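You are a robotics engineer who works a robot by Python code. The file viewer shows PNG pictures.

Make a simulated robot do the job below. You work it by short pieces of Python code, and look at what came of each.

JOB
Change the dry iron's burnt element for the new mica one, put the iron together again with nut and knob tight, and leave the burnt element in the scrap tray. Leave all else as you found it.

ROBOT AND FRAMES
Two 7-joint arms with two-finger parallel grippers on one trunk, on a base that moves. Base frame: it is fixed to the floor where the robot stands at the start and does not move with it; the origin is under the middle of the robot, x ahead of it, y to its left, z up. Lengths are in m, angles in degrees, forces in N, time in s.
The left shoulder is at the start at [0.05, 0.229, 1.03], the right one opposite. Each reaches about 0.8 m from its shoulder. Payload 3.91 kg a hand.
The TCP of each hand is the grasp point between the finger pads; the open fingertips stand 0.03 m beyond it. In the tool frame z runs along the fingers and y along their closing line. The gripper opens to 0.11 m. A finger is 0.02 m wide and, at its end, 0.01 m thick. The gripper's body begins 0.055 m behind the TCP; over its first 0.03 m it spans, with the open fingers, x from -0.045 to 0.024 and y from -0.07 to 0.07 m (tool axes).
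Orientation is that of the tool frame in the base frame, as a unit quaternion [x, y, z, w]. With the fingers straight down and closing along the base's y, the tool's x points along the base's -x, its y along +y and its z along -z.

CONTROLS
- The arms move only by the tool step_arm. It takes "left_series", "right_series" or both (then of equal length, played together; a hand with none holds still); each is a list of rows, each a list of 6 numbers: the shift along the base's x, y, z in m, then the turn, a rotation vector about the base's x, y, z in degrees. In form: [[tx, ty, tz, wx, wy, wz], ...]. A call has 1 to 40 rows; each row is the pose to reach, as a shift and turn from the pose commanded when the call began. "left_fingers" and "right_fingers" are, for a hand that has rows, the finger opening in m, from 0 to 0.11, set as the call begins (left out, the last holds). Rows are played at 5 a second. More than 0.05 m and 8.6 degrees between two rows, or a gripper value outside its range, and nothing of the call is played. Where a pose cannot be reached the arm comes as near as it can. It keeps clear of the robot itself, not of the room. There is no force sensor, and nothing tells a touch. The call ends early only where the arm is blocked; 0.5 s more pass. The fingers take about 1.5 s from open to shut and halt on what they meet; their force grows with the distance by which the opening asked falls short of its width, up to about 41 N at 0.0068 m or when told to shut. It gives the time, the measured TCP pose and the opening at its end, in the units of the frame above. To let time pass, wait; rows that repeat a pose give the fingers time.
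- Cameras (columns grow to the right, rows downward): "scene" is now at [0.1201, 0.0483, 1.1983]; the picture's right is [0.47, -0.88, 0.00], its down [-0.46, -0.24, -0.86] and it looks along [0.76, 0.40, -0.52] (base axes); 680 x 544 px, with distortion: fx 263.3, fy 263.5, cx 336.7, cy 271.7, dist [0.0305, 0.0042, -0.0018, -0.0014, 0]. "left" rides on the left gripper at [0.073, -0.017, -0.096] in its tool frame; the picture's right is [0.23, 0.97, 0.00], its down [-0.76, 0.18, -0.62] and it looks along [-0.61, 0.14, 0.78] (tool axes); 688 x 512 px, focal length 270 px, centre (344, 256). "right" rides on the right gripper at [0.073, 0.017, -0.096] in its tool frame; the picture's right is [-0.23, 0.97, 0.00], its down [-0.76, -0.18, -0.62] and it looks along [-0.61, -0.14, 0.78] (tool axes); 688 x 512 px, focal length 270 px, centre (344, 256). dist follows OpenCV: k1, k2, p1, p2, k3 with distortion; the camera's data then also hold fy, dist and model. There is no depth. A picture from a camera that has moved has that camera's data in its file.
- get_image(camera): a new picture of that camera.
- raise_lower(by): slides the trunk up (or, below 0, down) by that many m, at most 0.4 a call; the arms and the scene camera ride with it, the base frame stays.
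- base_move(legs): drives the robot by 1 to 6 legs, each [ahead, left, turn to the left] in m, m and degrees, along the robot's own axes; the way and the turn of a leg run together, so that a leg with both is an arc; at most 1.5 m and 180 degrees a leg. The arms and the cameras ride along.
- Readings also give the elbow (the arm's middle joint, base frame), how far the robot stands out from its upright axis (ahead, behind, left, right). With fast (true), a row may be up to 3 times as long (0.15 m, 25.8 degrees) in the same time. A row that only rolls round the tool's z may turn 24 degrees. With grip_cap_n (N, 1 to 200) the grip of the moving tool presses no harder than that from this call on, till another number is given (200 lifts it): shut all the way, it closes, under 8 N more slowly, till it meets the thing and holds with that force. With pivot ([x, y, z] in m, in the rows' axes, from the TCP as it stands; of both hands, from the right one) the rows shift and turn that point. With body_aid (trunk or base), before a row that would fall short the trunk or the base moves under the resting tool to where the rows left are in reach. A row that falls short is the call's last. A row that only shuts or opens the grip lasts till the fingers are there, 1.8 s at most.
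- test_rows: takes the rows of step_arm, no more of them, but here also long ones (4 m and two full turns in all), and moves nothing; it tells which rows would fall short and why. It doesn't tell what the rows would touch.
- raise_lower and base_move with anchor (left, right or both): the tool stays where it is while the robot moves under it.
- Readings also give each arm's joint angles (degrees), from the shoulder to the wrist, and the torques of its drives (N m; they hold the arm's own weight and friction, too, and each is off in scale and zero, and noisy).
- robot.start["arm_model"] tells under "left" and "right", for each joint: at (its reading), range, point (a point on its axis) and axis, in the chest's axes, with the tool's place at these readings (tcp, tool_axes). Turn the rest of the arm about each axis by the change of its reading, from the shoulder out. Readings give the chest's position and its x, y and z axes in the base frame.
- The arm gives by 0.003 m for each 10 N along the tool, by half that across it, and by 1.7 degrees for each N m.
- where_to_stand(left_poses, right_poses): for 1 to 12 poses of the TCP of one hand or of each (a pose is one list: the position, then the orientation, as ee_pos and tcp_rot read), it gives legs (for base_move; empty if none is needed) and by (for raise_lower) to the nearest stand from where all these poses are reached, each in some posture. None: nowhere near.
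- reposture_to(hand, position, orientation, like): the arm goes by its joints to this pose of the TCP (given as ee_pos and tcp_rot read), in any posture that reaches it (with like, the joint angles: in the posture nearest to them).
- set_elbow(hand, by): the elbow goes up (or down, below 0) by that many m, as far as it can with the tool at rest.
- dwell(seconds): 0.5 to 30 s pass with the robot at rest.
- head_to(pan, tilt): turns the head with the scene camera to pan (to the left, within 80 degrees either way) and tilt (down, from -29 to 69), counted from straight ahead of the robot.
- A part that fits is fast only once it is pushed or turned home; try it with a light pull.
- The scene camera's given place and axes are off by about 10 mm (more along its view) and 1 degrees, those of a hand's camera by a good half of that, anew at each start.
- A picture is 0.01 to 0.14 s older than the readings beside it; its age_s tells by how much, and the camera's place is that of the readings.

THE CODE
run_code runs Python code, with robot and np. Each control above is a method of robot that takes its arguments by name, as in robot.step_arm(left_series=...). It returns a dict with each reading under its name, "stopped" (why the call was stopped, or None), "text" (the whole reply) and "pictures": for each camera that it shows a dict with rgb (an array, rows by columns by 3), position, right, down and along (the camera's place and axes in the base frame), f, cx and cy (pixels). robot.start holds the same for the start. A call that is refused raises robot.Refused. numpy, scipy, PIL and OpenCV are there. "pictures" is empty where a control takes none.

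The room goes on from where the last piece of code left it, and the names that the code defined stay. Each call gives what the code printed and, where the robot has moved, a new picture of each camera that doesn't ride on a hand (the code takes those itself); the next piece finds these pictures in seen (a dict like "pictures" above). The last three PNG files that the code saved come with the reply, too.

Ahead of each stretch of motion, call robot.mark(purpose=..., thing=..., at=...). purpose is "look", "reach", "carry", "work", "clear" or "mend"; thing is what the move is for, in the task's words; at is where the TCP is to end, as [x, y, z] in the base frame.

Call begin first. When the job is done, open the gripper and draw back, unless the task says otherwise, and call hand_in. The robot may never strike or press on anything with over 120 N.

Request:
begin()

```text
The code runs in /workdir/runs/start0.
t: 0.0
left_ee_pos: [0.3036, 0.4513, 1.0239]
left_tcp_rot: [0.0, 1.0, 0.0, 0.0]
left_finger_gap: 0.1101
left_joint angles: [25.5, 110.0, -4.0, 109.5, 115.2, -104.2, 17.4]
left_joint torques: [4.01, 10.58, 5.1, -2.63, 0.0, -0.04, -0.04]
left_elbow: [0.0226, 0.5243, 1.1325]
right_ee_pos: [0.3521, 0.0182, 1.0721]
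right_tcp_rot: [0.0, 1.0, 0.0, 0.0]
right_finger_gap: 0.1099
right_joint angles: [112.7, 9.6, -72.1, 91.5, -65.6, 109.5, -90.2]
right_joint torques: [11.49, 0.85, 6.06, -2.1, -0.05, 0.01, -0.05]
right_elbow: [0.3332, -0.2586, 1.1555]
trunk travel left (down, up): [-0.25, 0.253]
robot x, y, heading: [-0.0004, 0.0018, -0.2]
stands out: [0.406, 0.295, 0.587, 0.322]
chest position: [0.0004, -0.0009, 1.0306]
chest axes: [[1.0, 0.0, 0.0], [0.0, 1.0, 0.0], [0.0, 0.0, 1.0]]
head pan, tilt: [28.0, 31.2]
at 0 s; pictures: scene
```

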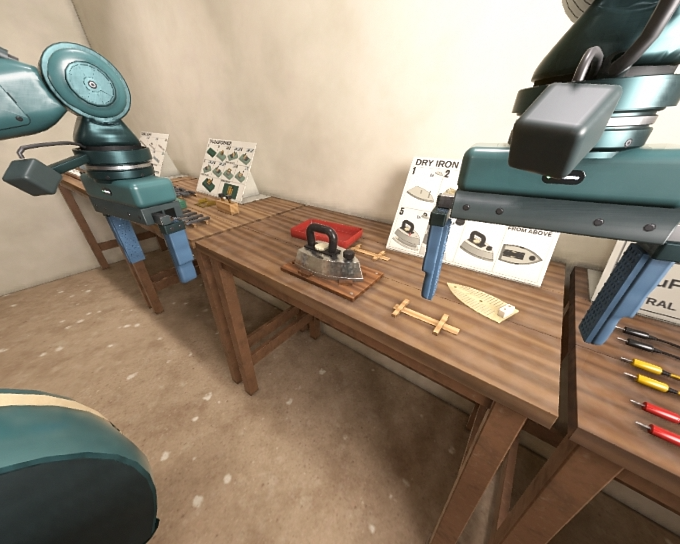

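```python
import numpy as np, cv2, json
from PIL import Image
print(robot.start.keys())
print(robot.start['text'])
print(robot.start['arm_model'])
def save(p,name,scale=1,crop=None):
    im=p['rgb'] if isinstance(p,dict) else p
    if crop: im=im[crop[1]:crop[3],crop[0]:crop[2]]
    if scale!=1: im=cv2.resize(im,None,fx=scale,fy=scale,interpolation=cv2.INTER_CUBIC)
    Image.fromarray(im).save(name)
s=robot.get_image(camera='scene'); print(s['text']); S0=s['pictures']['scene']; print({k:v for k,v in S0.items() if k!='rgb'})
L0=robot.get_image(camera='left')['pictures']['left']; R0=robot.get_image(camera='right')['pictures']['right']
save(S0,'s.png',4,(260,140,580,350)); save(L0,'l.png',1.5); save(R0,'r.png',1.5)
```

```text
dict_keys(['stopped', 'text', 't', 'left_ee_pos', 'left_tcp_rot', 'left_finger_gap', 'left_joint angles', 'left_joint torques', 'left_elbow', 'right_ee_pos', 'right_tcp_rot', 'right_finger_gap', 'right_joint angles', 'right_joint torques', 'right_elbow', 'trunk travel left (down, up)', 'robot x, y, heading', 'stands out', 'chest position', 'chest axes', 'head pan, tilt', 'pictures', 'arm_model'])
t: 0.0
left_ee_pos: [0.3036, 0.4513, 1.0239]
left_tcp_rot: [0.0, 1.0, 0.0, 0.0]
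left_finger_gap: 0.1101
left_joint angles: [25.5, 110.0, -4.0, 109.5, 115.2, -104.2, 17.4]
left_joint torques: [4.01, 10.58, 5.1, -2.63, 0.0, -0.04, -0.04]
left_elbow: [0.0226, 0.5243, 1.1325]
right_ee_pos: [0.3521, 0.0182, 1.0721]
right_tcp_rot: [0.0, 1.0, 0.0, 0.0]
right_finger_gap: 0.1099
right_joint angles: [112.7, 9.6, -72.1, 91.5, -65.6, 109.5, -90.2]
right_joint torques: [11.49, 0.85, 6.06, -2.1, -0.05, 0.01, -0.05]
right_elbow: [0.3332, -0.2586, 1.1555]
trunk travel left (down, up): [-0.25, 0.253]
robot x, y, heading: [-0.0004, 0.0018, -0.2]
stands out: [0.406, 0.295, 0.587, 0.322]
chest position: [0.0004, -0.0009, 1.0306]
chest axes: [[1.0, 0.0, 0.0], [0.0, 1.0, 0.0], [0.0, 0.0, 1.0]]
head pan, tilt: [28.0, 31.2]
{'left': {'at': [25.45, 109.97, -4.01, 109.45, 115.24, -104.22, 17.43], 'range': [[-66.0, 170.0], [-23.0, 147.0], [-147.0, 147.0], [2.0, 144.0], [-164.0, 164.0], [-115.0, 115.0], [-172.0, 172.0]], 'point': [[0.05, 0.1646, 0.0], [0.05, 0.229, 0.0], [0.0364, 0.3164, 0.0287], [0.0231, 0.5208, 0.103], [0.1153, 0.5108, 0.1348], [0.3039, 0.4516, 0.1849], [0.304, 0.4516, 0.1299]], 'axis': [[0.0, -1.0, 0.0], [0.9029, 0.0, 0.4298], [0.1468, -0.9399, -0.3083], [0.3399, 0.3406, -0.8766], [-0.9248, 0.2905, -0.2457], [-0.2995, -0.9541, -0.0005], [-0.0002, -0.0004, 1.0]], 'slides': [False, False, False, False, False, False, False], 'tcp': [0.304, 0.4517, -0.0051], 'tool_axes': [[-1.0, 0.0, -0.0002], [0.0, 1.0, 0.0004], [0.0002, 0.0004, -1.0]]}, 'right': {'at': [112.67, 9.62, -72.11, 91.54, -65.62, 109.5, -90.21], 'range': [[-66.0, 170.0], [-23.0, 147.0], [-147.0, 147.0], [2.0, 144.0], [-164.0, 164.0], [-115.0, 115.0], [-172.0, 172.0]], 'point': [[0.05, -0.1646, 0.0], [0.05, -0.229, 0.0], [0.1346, -0.2445, 0.0353], [0.3326, -0.262, 0.1247], [0.3512, -0.1744, 0.1646],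 [0.352, 0.0178, 0.2328], [0.352, 0.0179, 0.1778]], 'axis': [[0.0, -1.0, 0.0], [0.3854, 0.0, -0.9228], [0.9098, -0.1671, 0.38], [-0.4141, -0.3029, 0.8583], [0.0039, 0.9424, 0.3345], [-1.0, 0.0042, 0.0], [0.0, 0.0007, -1.0]], 'slides': [False, False, False, False, False, False, False], 'tcp': [0.352, 0.018, 0.0428], 'tool_axes': [[-1.0, 0.0006, 0.0], [0.0006, 1.0, 0.0007], [0.0, 0.0007, -1.0]]}}
taken
{'position': array([0.1201, 0.0483, 1.1983]), 'right': array([ 0.4695, -0.8829,  0.    ]), 'down': array([-0.4569, -0.243 , -0.8557]), 'along': array([ 0.7555,  0.4017, -0.5175]), 'f': 263.3, 'cx': 336.7, 'cy': 271.7, 'fy': 263.5, 'dist': array([ 0.0305,  0.0042, -0.0018, -0.0014,  0.    ]), 'model': 'radial', 'age_s': 0.084}
at 0 s; pictures: s.png, l.png, r.png
```

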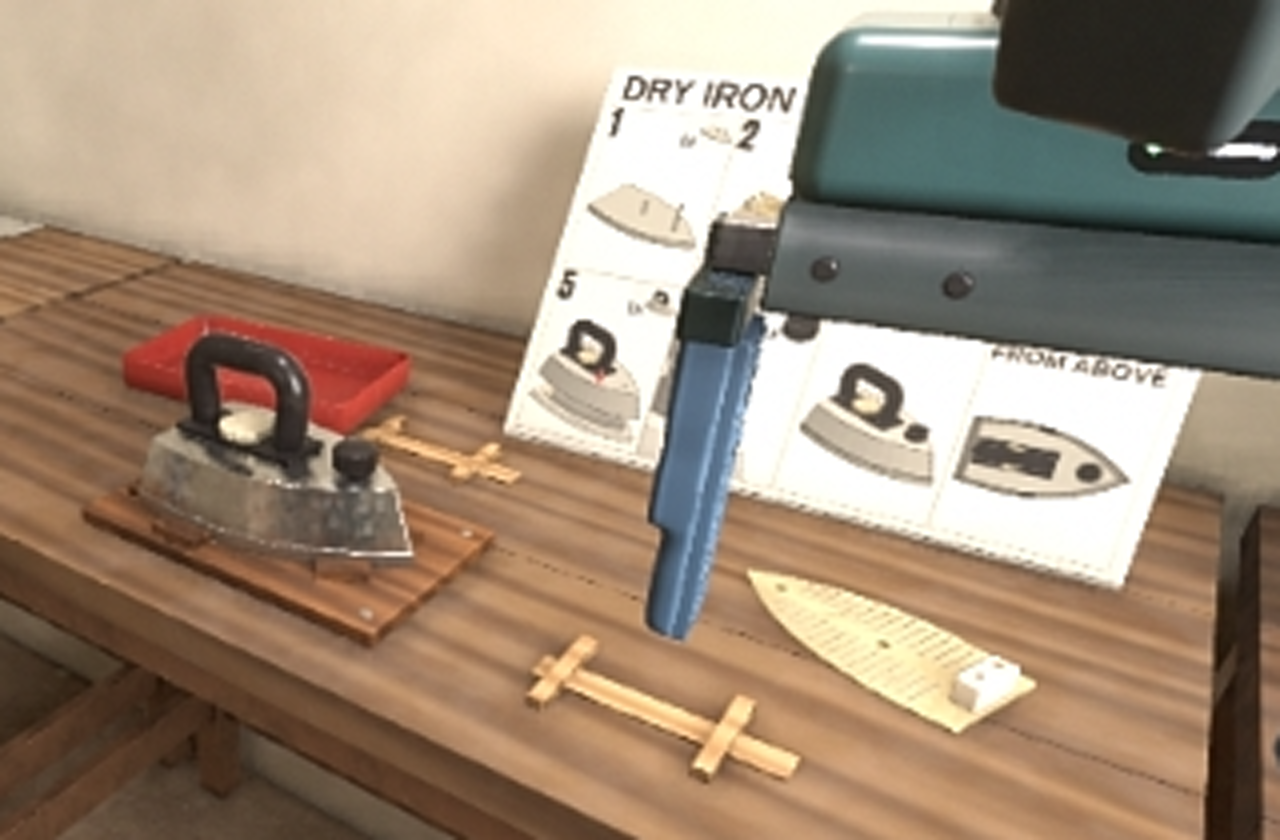

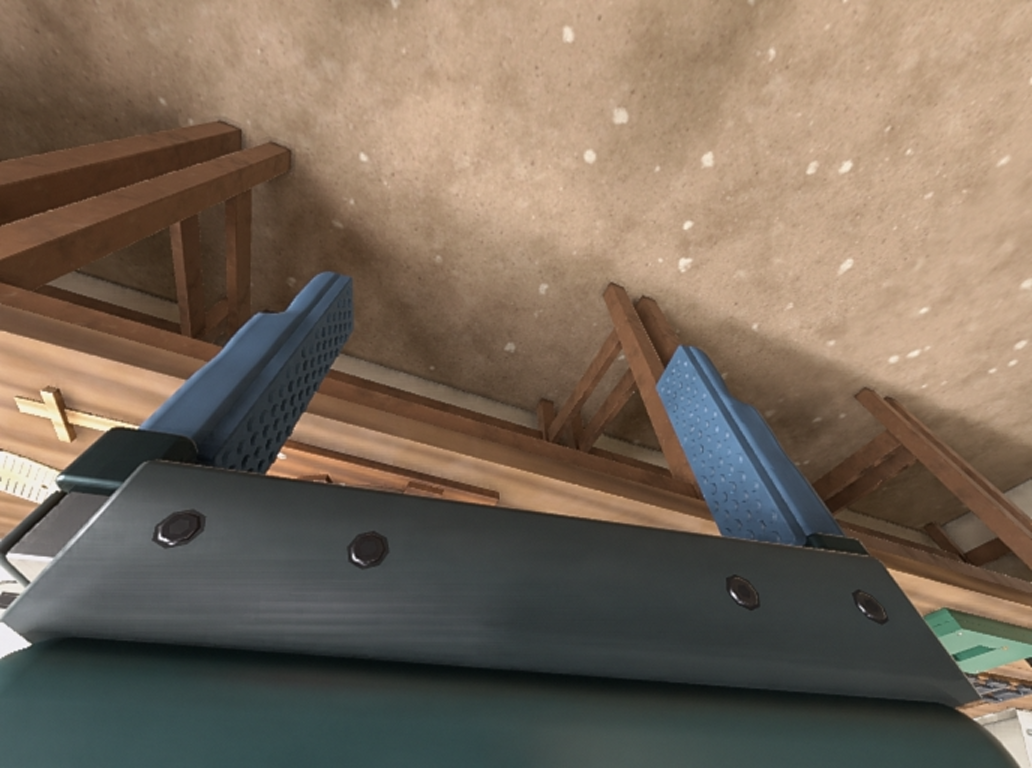

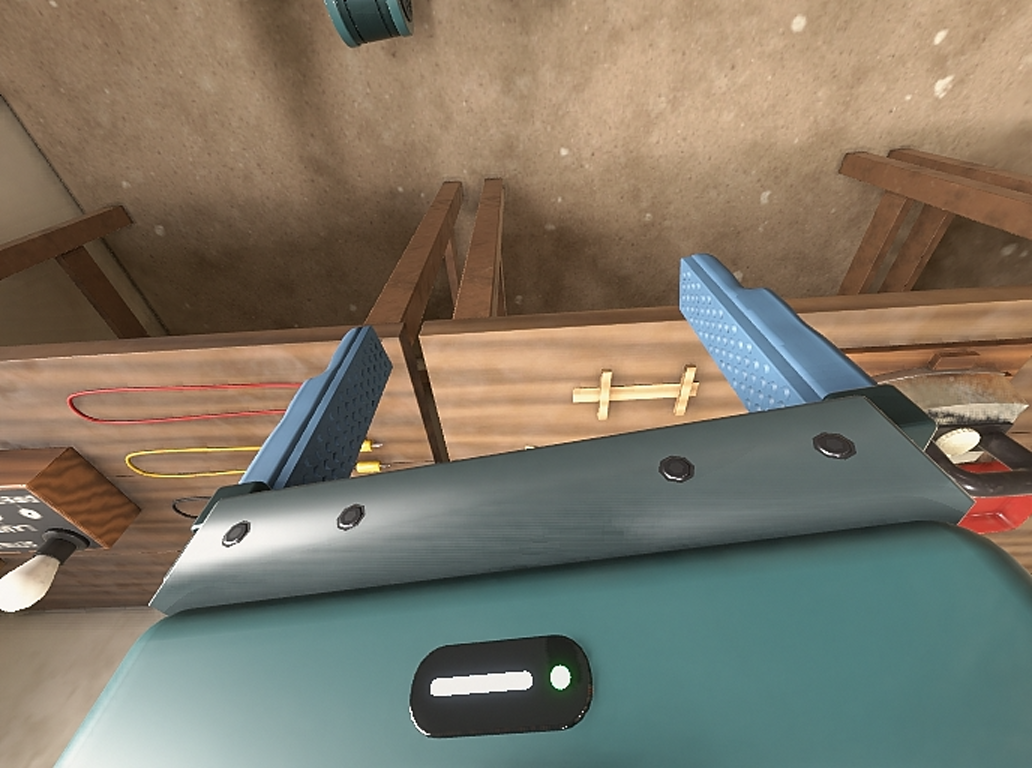

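```python
from scipy.spatial.transform import Rotation as Rot
def KD(p):
    K=np.array([[p['f'],0,p['cx']],[0,p.get('fy',p['f']),p['cy']],[0,0,1.]])
    return K,np.array(p.get('dist',np.zeros(5)),float)
def RM(p):
    M=np.array([p['right'],p['down'],p['along']],float).T
    U,_,Vt=np.linalg.svd(M); return U@Vt
def ray(p,uv):
    K,D=KD(p); x=cv2.undistortPoints(np.array([[uv]],float),K,D)[0,0]
    d=RM(p)@np.array([x[0],x[1],1.]); return np.array(p['position'],float),d/np.linalg.norm(d)
def onz(p,uv,z):
    o,d=ray(p,uv); return o+d*(z-o[2])/d[2]
def proj(p,X):
    K,D=KD(p); X=np.atleast_2d(np.array(X,float)); Xc=(X-np.array(p['position']))@RM(p)
    return cv2.projectPoints(Xc,np.zeros(3),np.zeros(3),K,D)[0][:,0].squeeze()
def tri(*obs):
    A=np.zeros((3,3));b=np.zeros(3)
    for p,uv in obs:
        o,d=ray(p,uv);M=np.eye(3)-np.outer(d,d);A+=M;b+=M@o
    X=np.linalg.solve(A,b)
    return X,[np.round(proj(p,X)-np.array(uv),1) for p,uv in obs]
np.set_printoptions(precision=4,suppress=True,linewidth=160)
sp=lambda x,y:(260+x/4-0.375,140+y/4-0.375)
print(tri((S0,sp(565,672)),(R0,(686/1.5,389/1.5))))
print(tri((S0,sp(725,736)),(R0,(604/1.5,393/1.5))))
print(tri((S0,sp(565,672)),(L0,(57/1.5,412/1.5))),tri((S0,sp(725,736)),(L0,(57/1.5,412/1.5))))
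print({k:v for k,v in R0.items() if k!='rgb'})
for z in (0.76,0.8):
  for n,uv in dict(fl=(195,244),fr=(558,420),br=(565,263),bl=(305,205),nose=sp(412,555),heel=sp(135,490),knob=sp(354,455),elem_tip=sp(750,572),elem_tail=sp(995,705),tray=sp(270,370),rest1=sp(660,705),rest2=sp(440,450),cardl=sp(505,432),cardr=sp(1125,585)).items():
    print(z,n,onz(S0,uv,z))
```

```text
(array([0.5703, 0.1383, 0.8487]), [array([-1.8, -2.1]), array([-3.8, -1.3])])
(array([0.5607, 0.0566, 0.8456]), [array([-2.6, -1.8]), array([-3.6, -0.5])])
(array([0.5277, 0.1257, 0.8794]), [array([ 0.1, -0.4]), array([ 0.3, -0.7])]) (array([0.597 , 0.0516, 0.8194]), [array([ 0.5, -1.9]), array([ 1.1, -2.7])])
{'position': array([0.2797, 0.034 , 1.1691]), 'right': array([0.2281, 0.9736, 0.0011]), 'down': array([ 0.7617, -0.179 ,  0.6227]), 'along': array([ 0.6065, -0.1412, -0.7824]), 'f': 269.6, 'cx': 344.0, 'cy': 256.0, 'age_s': 0.089}
0.76 fl [0.6852 0.9641 0.76  ]
0.76 fr [ 0.5149 -0.1532  0.76  ]
0.76 br [ 1.1633 -0.2559  0.76  ]
0.76 bl [1.3028 0.8743 0.76  ]
0.76 nose [0.7624 0.2992 0.76  ]
0.76 heel [0.7462 0.5488 0.76  ]
0.76 knob [0.893  0.4122 0.76  ]
0.76 elem_tip [0.8592 0.0663 0.76  ]
0.76 elem_tail [ 0.7725 -0.0899  0.76  ]
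0.76 tray [1.0289 0.5778 0.76  ]
0.76 rest1 [0.6743 0.0926 0.76  ]
0.76 rest2 [0.9389 0.347  0.76  ]
0.76 cardl [1.0025 0.3067 0.76  ]
0.76 cardr [ 0.9671 -0.1736  0.76  ]
0.8 fl [0.6336 0.8806 0.8   ]
0.8 fr [ 0.4789 -0.1348  0.8   ]
0.8 br [ 1.0681 -0.2281  0.8   ]
0.8 bl [1.1949 0.7989 0.8   ]
0.8 nose [0.7038 0.2763 0.8   ]
0.8 heel [0.6891 0.5031 0.8   ]
0.8 knob [0.8224 0.379  0.8   ]
0.8 elem_tip [0.7918 0.0646 0.8   ]
0.8 elem_tail [ 0.7129 -0.0773  0.8   ]
0.8 tray [0.946  0.5295 0.8   ]
0.8 rest1 [0.6237 0.0886 0.8   ]
0.8 rest2 [0.8642 0.3197 0.8   ]
0.8 cardl [0.922  0.2831 0.8   ]
0.8 cardr [ 0.8898 -0.1533  0.8   ]
at 0 s; pictures: none, as the robot has not moved
```

```python
z=0.84
fl=onz(S0,(195,244),z); fr=onz(S0,(558,420),z); print(fl,fr)
e=(fl-fr);e/=np.linalg.norm(e); n=np.array([e[1],-e[0],0]); print(np.degrees(np.arctan2(n[1],n[0])), n@fl)
for nm,uv in dict(fl=(195,244),fr=(558,420),br=(565,263),bl=(305,205),nose=sp(412,555),heel=sp(135,490),b1=sp(83,520),b2=sp(373,645),b3=sp(493,542),elem_tip=sp(750,572),elem_tail=sp(995,705),tray1=sp(128,385),tray2=sp(345,438),tray3=sp(408,385),rest1a=sp(535,668),rest1b=sp(797,770),rest2a=sp(365,430),rest2b=sp(518,477),cardl=sp(505,432),cardr=sp(1125,585)).items():
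    X=onz(S0,uv,z);print(nm,X,round(X@n,3),round(X@e,3))
for uv in [(250,393),(237,380),(428,544),(470,428),(313,333)]:
    X=onz(S0,uv,0);print('floor',X,round(X@n,3),round(X@e,3))
save(S0,'s.png',2)
save(np.ascontiguousarray(R0['rgb'][::-1,::-1]),'r.png',1.5)
```

```text
[0.582 0.797 0.84 ] [ 0.4428 -0.1164  0.84  ]
-8.66395566600424 0.4553334645200409
fl [0.582 0.797 0.84 ] 0.455 0.876
fr [ 0.4428 -0.1164  0.84  ] 0.455 -0.048
br [ 0.9729 -0.2004  0.84  ] 0.992 -0.052
bl [1.0869 0.7236 0.84  ] 0.966 0.879
nose [0.6452 0.2534 0.84  ] 0.6 0.348
heel [0.6319 0.4575 0.84  ] 0.556 0.547
b1 [0.5822 0.4636 0.84  ] 0.506 0.546
b2 [0.5495 0.2359 0.84  ] 0.508 0.316
b3 [0.6839 0.2135 0.84  ] 0.644 0.314
elem_tip [0.7243 0.063  0.84  ] 0.707 0.171
elem_tail [ 0.6534 -0.0647  0.84  ] 0.656 0.034
tray1 [0.778  0.5707 0.84  ] 0.683 0.681
tray2 [0.7742 0.3643 0.84  ] 0.71 0.477
tray3 [0.8896 0.3618 0.84  ] 0.825 0.492
rest1a [0.5721 0.1503 0.84  ] 0.543 0.235
rest1b [0.5563 0.0175 0.84  ] 0.547 0.101
rest2a [0.794  0.3568 0.84  ] 0.731 0.472
rest2b [0.7759 0.2273 0.84  ] 0.733 0.342
cardl [0.8415 0.2596 0.84  ] 0.793 0.383
cardr [ 0.8125 -0.1331  0.84  ] 0.823 -0.009
floor [0.6398 0.8114 0.    ] 0.51 0.899
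floor [0.664  0.9245 0.    ] 0.517 1.014
floor [ 0.5181 -0.0726  0.    ] 0.523 0.006
floor [ 0.9707 -0.1648  0.    ] 0.984 -0.017
floor [1.1357 0.7584 0.    ] 1.008 0.921
at 0 s; pictures: s.png, r.png
```

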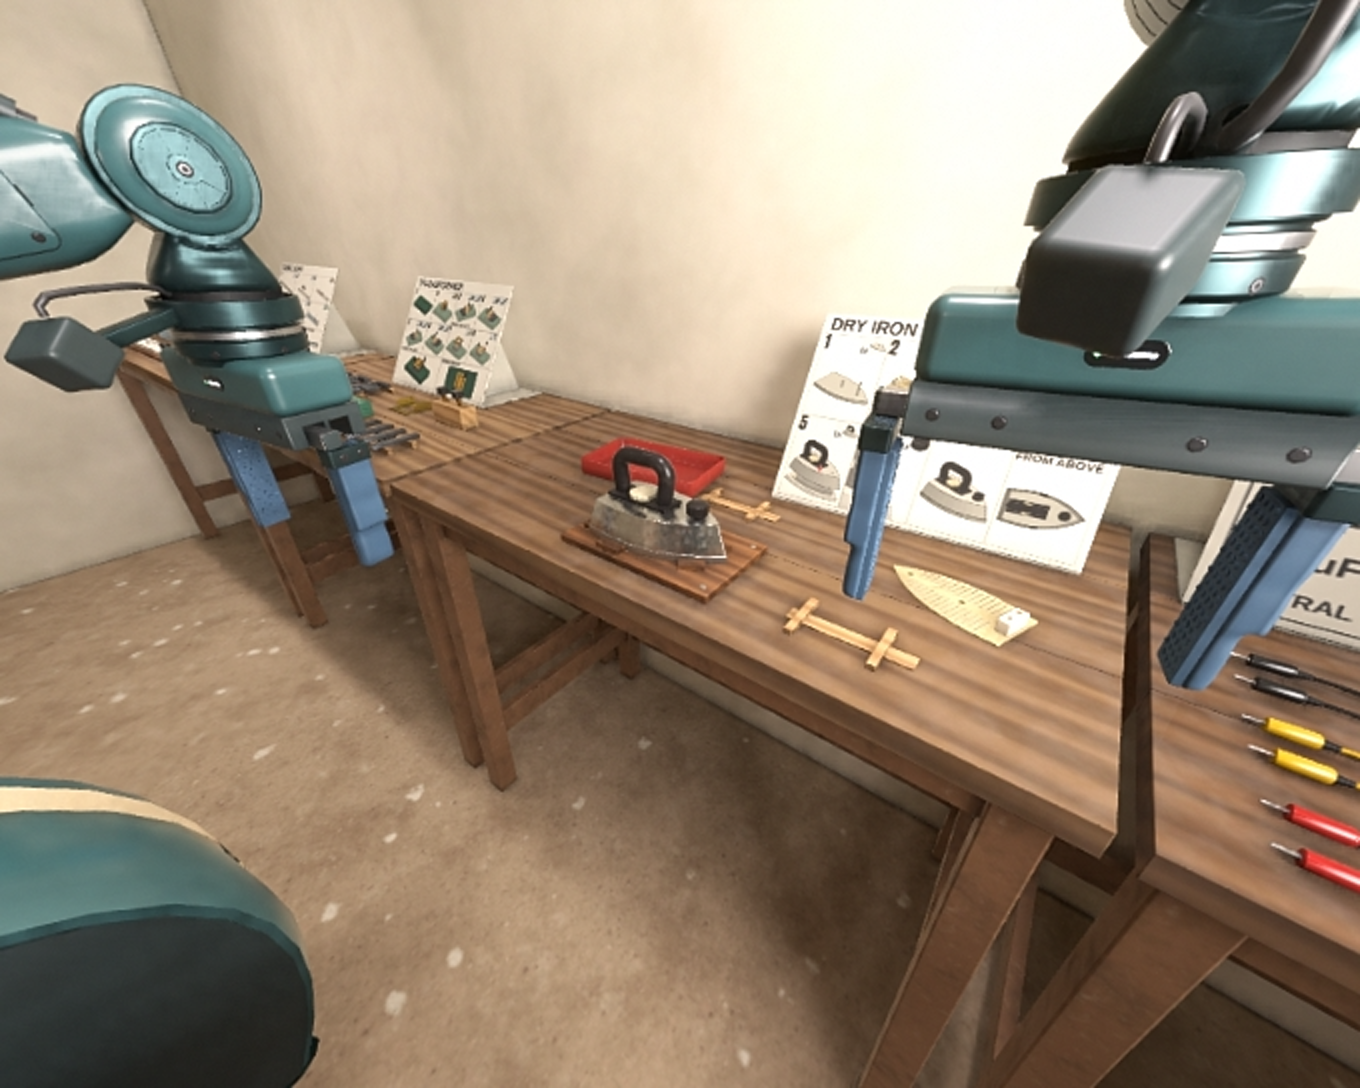

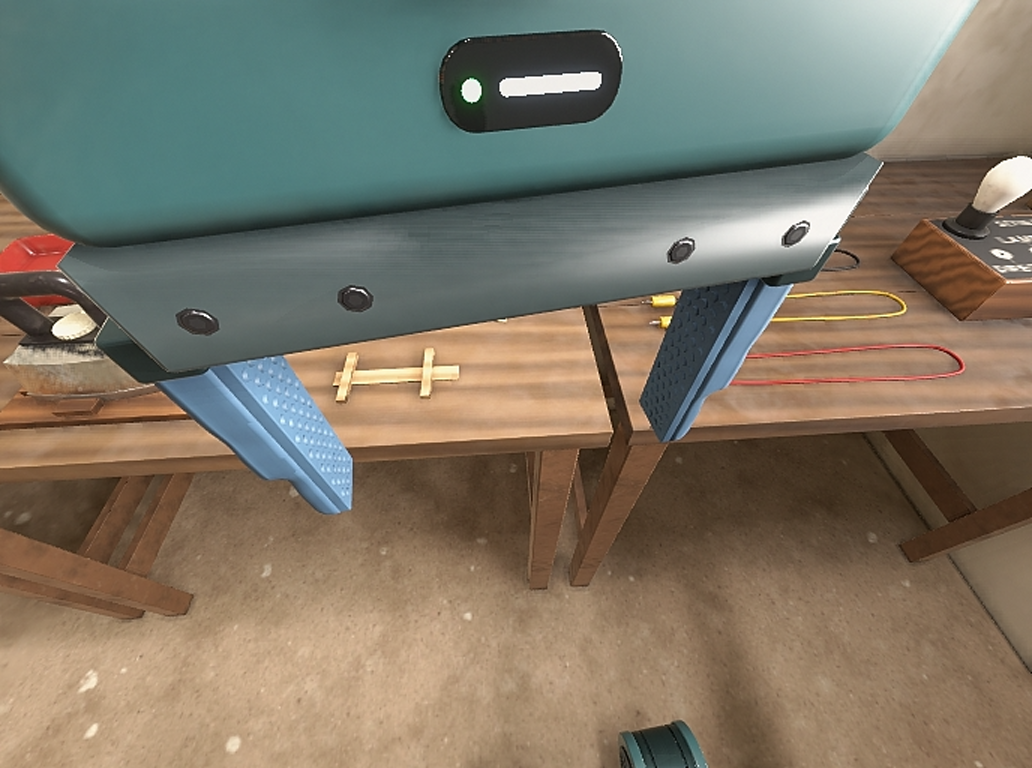

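```python
from scipy.optimize import least_squares
AM=robot.start['arm_model']
def fk(hand,q):
    m=AM[hand]; R=np.eye(3); t=np.zeros(3); pts=[]
    for i in range(7):
        a=np.array(m['axis'][i]);a/=np.linalg.norm(a);p=np.array(m['point'][i])
        pts.append(R@p+t)
        Ri=Rot.from_rotvec(a*np.radians(q[i]-m['at'][i])).as_matrix()
        t=t+R@(p-Ri@p); R=R@Ri
    return R@np.array(m['tcp'])+t, R@np.array(m['tool_axes']).T, np.array(pts)
def ik(hand,p,R,q0,w=1e-3):
    rg=np.array(AM[hand]['range']); q0=np.clip(np.array(q0,float),rg[:,0]+.1,rg[:,1]-.1)
    def f(q):
        pp,RR,_=fk(hand,q); return np.r_[(pp-p)*100,Rot.from_matrix(RR@R.T).as_rotvec()*30,(q-q0)*w]
    s=least_squares(f,q0,bounds=(rg[:,0],rg[:,1])); return s.x,np.linalg.norm(s.fun[:6])
DOWN=Rot.from_quat([0,1,0,0])
def Rz(a): return Rot.from_euler('z',a,degrees=True)
for dz in (0,0.12):
  for h,nm,p in [('left','knob',(0.39,0.03,0.93)),('right','knob',(0.39,0.03,0.93)),('left','handle',(0.39,0.13,0.97)),('left','tray',(0.57,0.28,0.88)),('left','rest2',(0.54,0.05,0.95)),('left','rest1',(0.35,-0.19,0.95)),('right','new',(0.47,-0.31,0.87)),('right','block',(0.39,0.18,0.89)),('right','rest1',(0.35,-0.19,0.87))]:
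    q,er=ik(h,np.array(p)-[0,0,1.03+dz],DOWN.as_matrix(),AM[h]['at']); print(dz,h,nm,q.round(0),round(er,2),fk(h,q)[2][3].round(2))
```

```text
0 left knob [-66. 147.  81. 114. 110. -80.  79.] 5.31 [0.3  0.38 0.11]
0 right knob [ 99.  11. -84.  96. -80.  97. -93.] 0.0 [ 0.35 -0.27  0.05]
0 left handle [-43. 147.  58. 111. 126. -76.  63.] 0.0 [0.24 0.38 0.19]
0 left tray [-64. 147.  49.  69. 121. -75.  24.] 0.0 [0.3  0.39 0.11]
0 left rest2 [-66. 147.  76.  93. 109. -80.  58.] 9.24 [0.3  0.38 0.11]
0 left rest1 [-66. 147.  86. 123. 110. -65.  89.] 23.24 [0.3  0.38 0.11]
0 right new [  92.   59.  -88.   98.  -88.   94. -141.] 0.0 [ 0.23 -0.48  0.01]
0 right block [ 98. -18. -90.  66. -82.  91. -96.] 0.0 [ 0.34 -0.12  0.04]
0 right rest1 [  91.   55.  -85.  128.  -86.   94. -107.] 0.0 [ 0.25 -0.47  0.01]
0.12 left knob [-66. 147.  62. 120. 101. -61.  80.] 7.49 [0.3  0.38 0.1 ]
0.12 right knob [ 88.  11. -94.  99. -92.  86. -92.] 0.0 [ 0.36 -0.27 -0.01]
0.12 left handle [-58. 147.  55. 117. 108. -65.  71.] 0.0 [0.28 0.38 0.13]
0.12 left tray [ 61.  33. -51.  68.  59. -99.  24.] 0.0 [ 0.29  0.38 -0.12]
0.12 left rest2 [-66. 147.  60.  99. 107. -62.  58.] 10.73 [0.3  0.38 0.1 ]
0.12 left rest1 [-66. 147.  72. 127. 102. -53.  90.] 24.69 [0.3  0.38 0.1 ]
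0.12 right new [  82.   58.  -96.   96.  -95.   78. -141.] 0.0 [ 0.23 -0.48 -0.03]
0.12 right block [ 86. -18. -99.  65. -91.  81. -96.] 0.0 [ 0.34 -0.11 -0.02]
0.12 right rest1 [  81.   54.  -99.  125. -104.   80. -107.] 0.0 [ 0.25 -0.47 -0.03]
at 0 s; pictures: none, as the robot has not moved
```

```python
ST={'r':robot.start}
CMD={h:(np.array(robot.start[h+'_ee_pos']),Rot.from_quat(robot.start[h+'_tcp_rot'])) for h in('left','right')}
def show(r):
    ST['r']=r
    print('t',r['t'],'stopped',r['stopped'])
    for h in('left','right'):
        R=Rot.from_quat(r[h+'_tcp_rot'])
        print(h,np.array(r[h+'_ee_pos']),'rv',(R*DOWN.inv()).as_rotvec(degrees=True).round(1),'gap',r[h+'_finger_gap'],'q',r[h+'_joint angles'],'tq',r[h+'_joint torques'])
    print('base',r['robot x, y, heading'],'chest',r['chest position'])
robot.mark(purpose='look',thing='dry iron and its instruction card',at=[0.35,-0.32,1.07])
rows=[[0,-0.34*s,0,0,0,0] for s in (0.06,0.18,0.32,0.46,0.6,0.74,0.86,0.95,1)]
print(robot.test_rows(right_series=rows)['text'])
r=robot.step_arm(right_series=rows); show(r)
S1=robot.get_image(camera='scene')['pictures']['scene']
save(S1,'s.png',5,(380,140,580,320))
```

```text
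every row is in reach
t 2.3 stopped None
left [0.3036 0.4514 1.024 ] rv [0. 0. 0.] gap 0.1101 q [25.2, 110.0, -3.7, 109.3, 115.4, -104.4, 17.4] tq [3.59, 10.96, 5.03, -2.43, 0.03, -0.03, 0.01]
right [ 0.3512 -0.3219  1.071 ] rv [ 0.2 -0.1  0. ] gap 0.1099 q [132.7, 66.4, -96.2, 107.8, -61.9, 115.3, -133.0] tq [7.16, -5.84, 5.48, -1.78, -0.14, 0.07, 0.01]
base [-0.0004, 0.0018, -0.2] chest [0.0003, 0.0001, 1.0287]
at 2 s; pictures: scene, s.png
```

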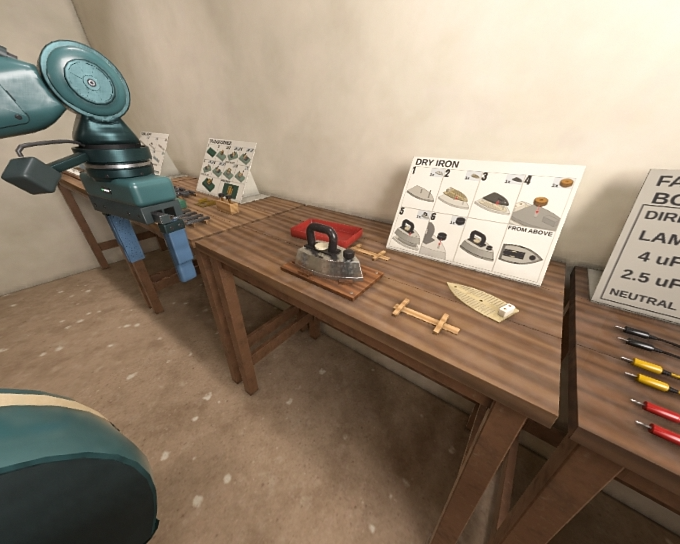

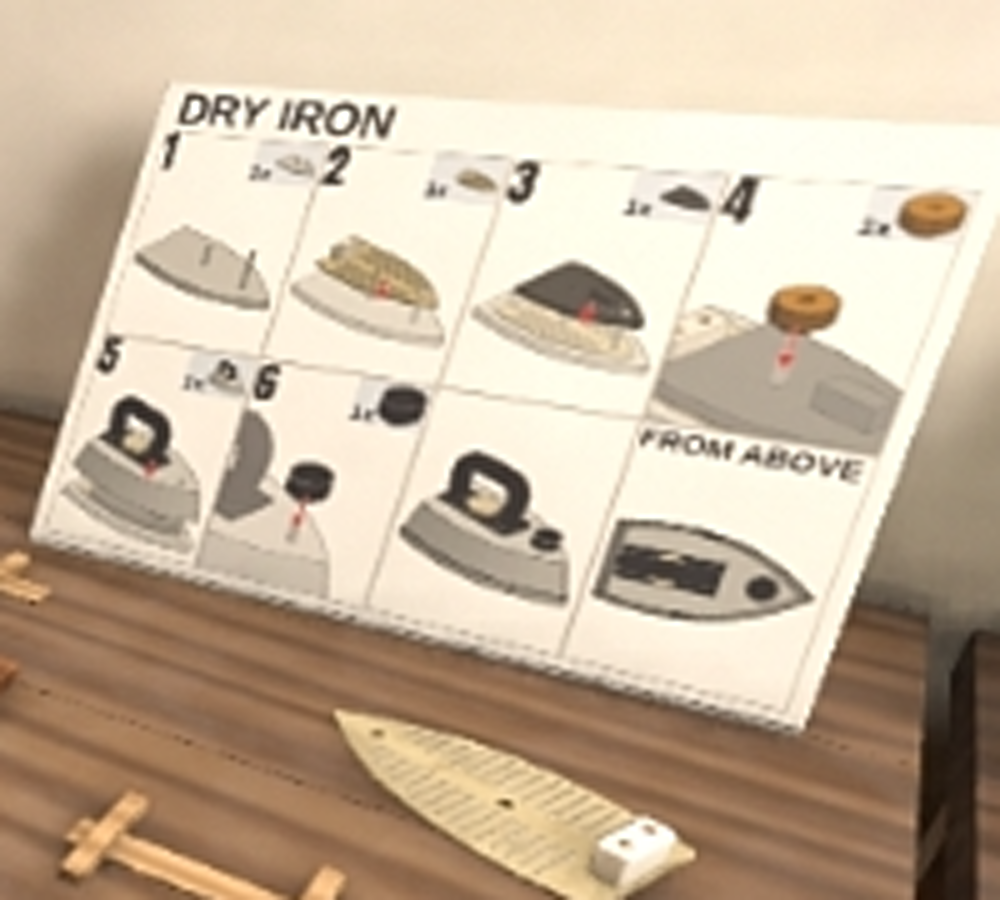

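```python
robot.mark(purpose='reach',thing='dry iron (stand in front of the bench)',at=[0.545,-0.02,1.07])
th=np.radians(-8.46); d=np.array([0.2454,0.3452]); a=np.radians(0.2)-th/2
leg=np.array([[np.cos(a),-np.sin(a)],[np.sin(a),np.cos(a)]])@d
r=robot.base_move(legs=[[float(leg[0]),float(leg[1]),-8.46]]); show(r)
r=robot.head_to(pan=0,tilt=45); show(r)
S2=robot.get_image(camera='scene')['pictures']['scene']; print({k:v for k,v in S2.items() if k!='rgb'})
save(S2,'s.png',2)
```

```text
t 5.9 stopped None
left [0.6111 0.7506 1.0246] rv [ 0.   0.  -8.3] gap 0.1101 q [25.2, 110.0, -3.6, 109.3, 115.4, -104.4, 17.4] tq [3.89, 10.97, 5.24, -2.42, 0.02, -0.03, 0.01]
right [ 0.5471 -0.0221  1.0711] rv [ 0.1  0.  -8.3] gap 0.1099 q [132.7, 66.2, -96.2, 107.8, -61.9, 115.3, -132.9] tq [7.61, -5.36, 5.6, -2.17, -0.06, 0.07, -0.05]
base [0.2445, 0.3465, -8.5] chest [0.2458, 0.3477, 1.0292]
t 7.2 stopped None
left [0.6108 0.7497 1.0249] rv [ 0.   0.  -8.3] gap 0.1101 q [25.2, 110.1, -3.7, 109.3, 115.4, -104.4, 17.4] tq [3.91, 10.53, 5.19, -2.37, -0.01, -0.01, -0.03]
right [ 0.5459 -0.023   1.0705] rv [ 0.1  0.  -8.3] gap 0.1099 q [132.7, 66.2, -96.2, 107.8, -61.9, 115.3, -132.9] tq [7.55, -5.66, 5.56, -2.16, -0.05, 0.04, -0.04]
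base [0.2442, 0.3462, -8.5] chest [0.2451, 0.3462, 1.0285]
{'position': array([0.3644, 0.3289, 1.1733]), 'right': array([-0.1437, -0.9896,  0.    ]), 'down': array([-0.6998,  0.1016, -0.7071]), 'along': array([ 0.6998, -0.1016, -0.7071]), 'f': 263.3, 'cx': 336.7, 'cy': 271.7, 'fy': 263.5, 'dist': array([ 0.0305,  0.0042, -0.0018, -0.0014,  0.    ]), 'model': 'radial', 'age_s': 0.08}
at 7 s; pictures: scene, s.png
```

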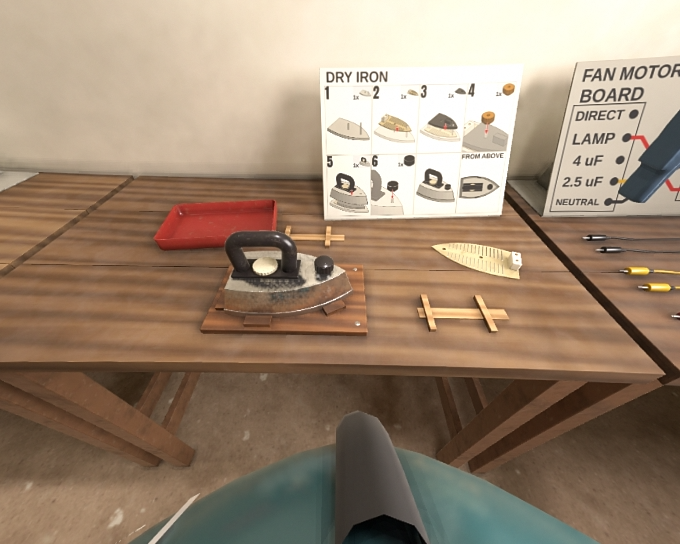

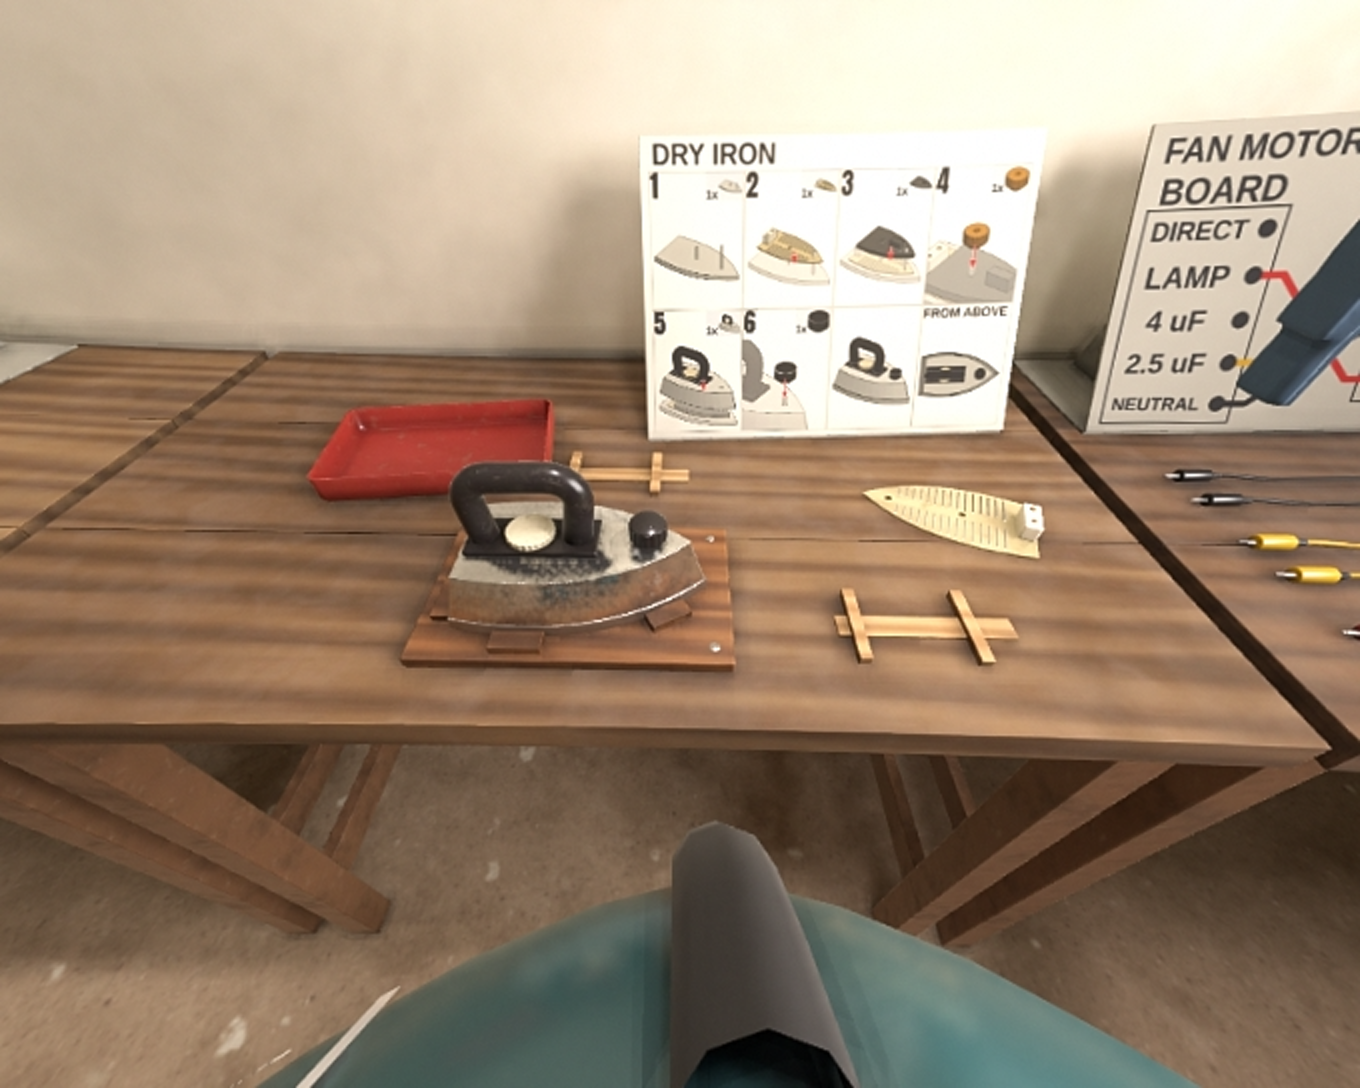

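```python
def avg(cam,n=4):
    ps=[robot.get_image(camera=cam)['pictures'][cam] for _ in range(n)]
    p=dict(ps[-1]); p['rgb']=np.mean([q['rgb'].astype(float) for q in ps],0).round().astype(np.uint8)
    for k in('position','right','down','along'): p[k]=np.mean([q[k] for q in ps],0)
    return p
S2=avg('scene')
def zoom(p,name,crop,scale,marks=None,grid=10,gamma=1,rot=False):
    x0,y0,x1,y1=crop
    im=p['rgb'][y0:y1,x0:x1]
    if gamma!=1: im=(255*(im/255.)**gamma).astype(np.uint8)
    im=cv2.resize(im,None,fx=scale,fy=scale,interpolation=cv2.INTER_CUBIC)
    if marks is not None:
        for m in np.atleast_2d(marks):
            c=(int(round((m[0]-x0+.5)*scale-.5)),int(round((m[1]-y0+.5)*scale-.5))); cv2.circle(im,c,2,(0,255,0),-1)
    if grid:
        for x in range((x0//grid+1)*grid,x1,grid):
            X=int((x-x0+.5)*scale); cv2.line(im,(X,0),(X,8),(0,255,255),1); cv2.putText(im,str(x),(X-12,20),0,0.38,(0,255,255),1)
        for y in range((y0//grid+1)*grid,y1,grid):
            Y=int((y-y0+.5)*scale); cv2.line(im,(0,Y),(8,Y),(0,255,255),1); cv2.putText(im,str(y),(10,Y+4),0,0.38,(0,255,255),1)
    if rot: im=np.ascontiguousarray(im[::-1,::-1])
    Image.fromarray(im).save(name)
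zoom(S2,'a.png',(315,60,530,225),6,grid=0)
zoom(S2,'b.png',(195,215,375,345),7)
zoom(S2,'c.png',(405,230,535,340),8)
```

```text
at 7 s; pictures: a.png, b.png, c.png
```

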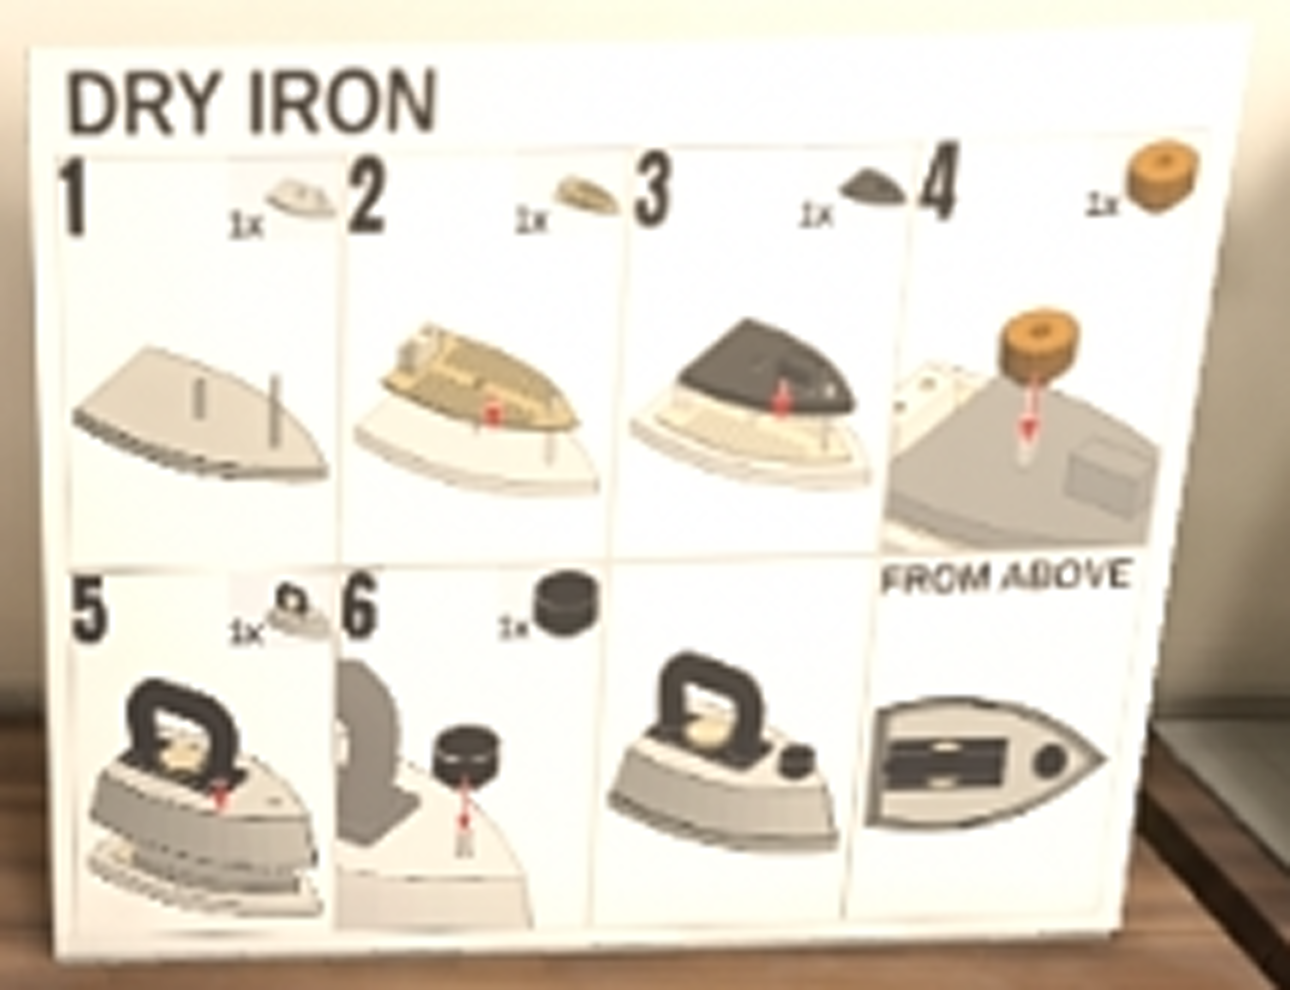

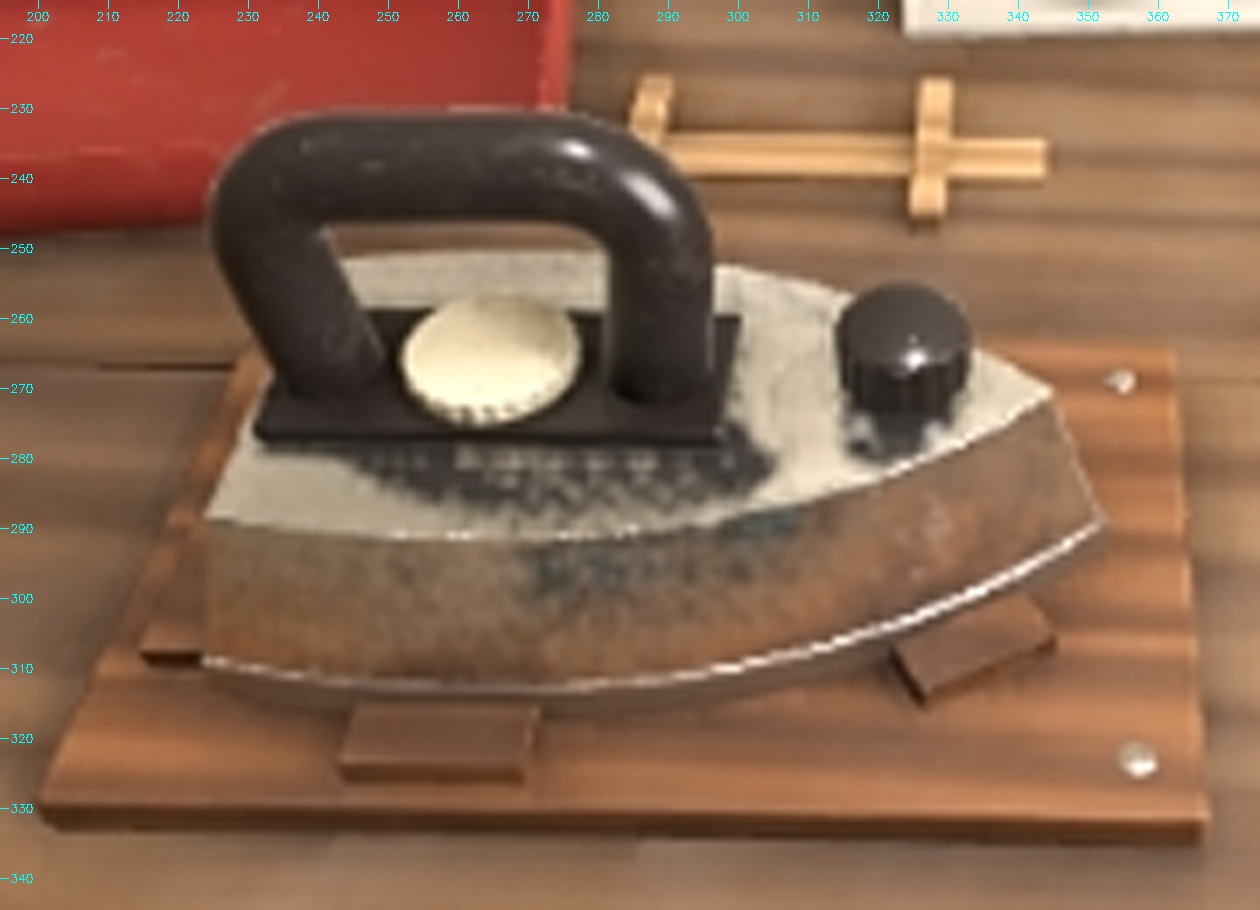

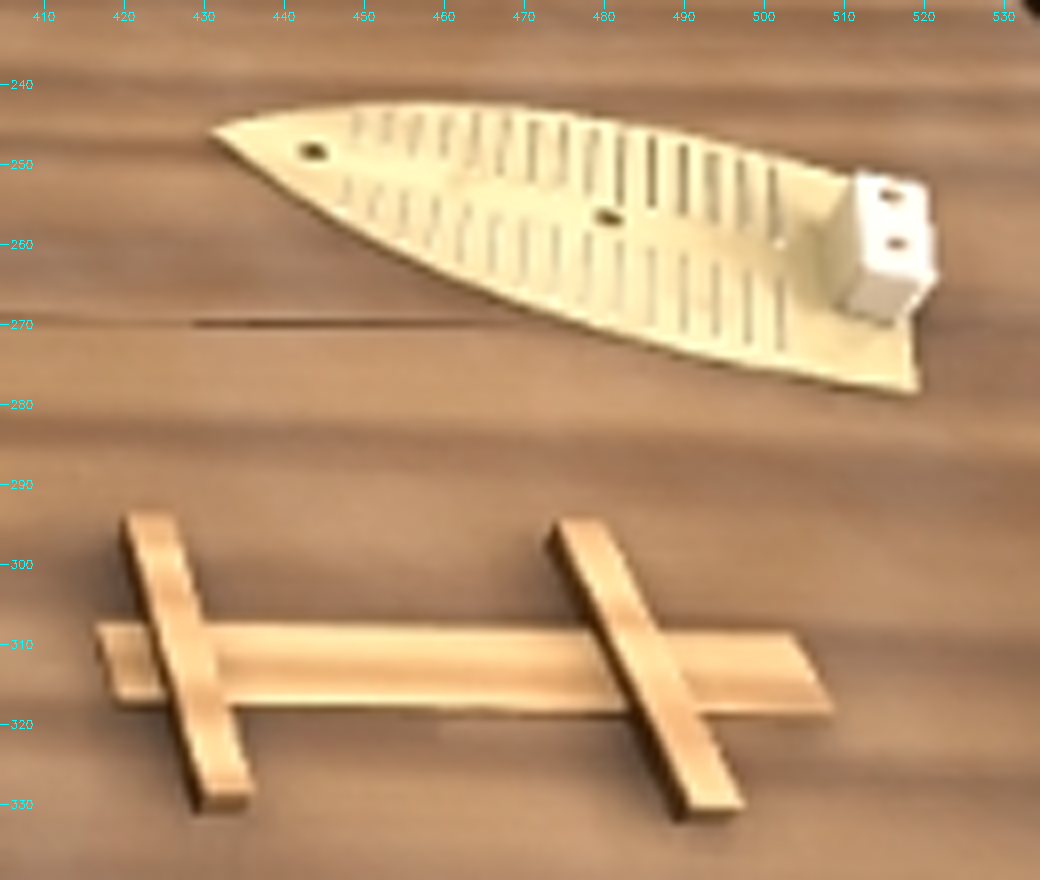

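```python
zoom(S1,'a.png',(275,210,395,305),10)
zoom(S1,'b.png',(385,272,525,340),9)
zoom(S2,'c.png',(145,190,355,260),6)
```

```text
at 7 s; pictures: a.png, b.png, c.png
```

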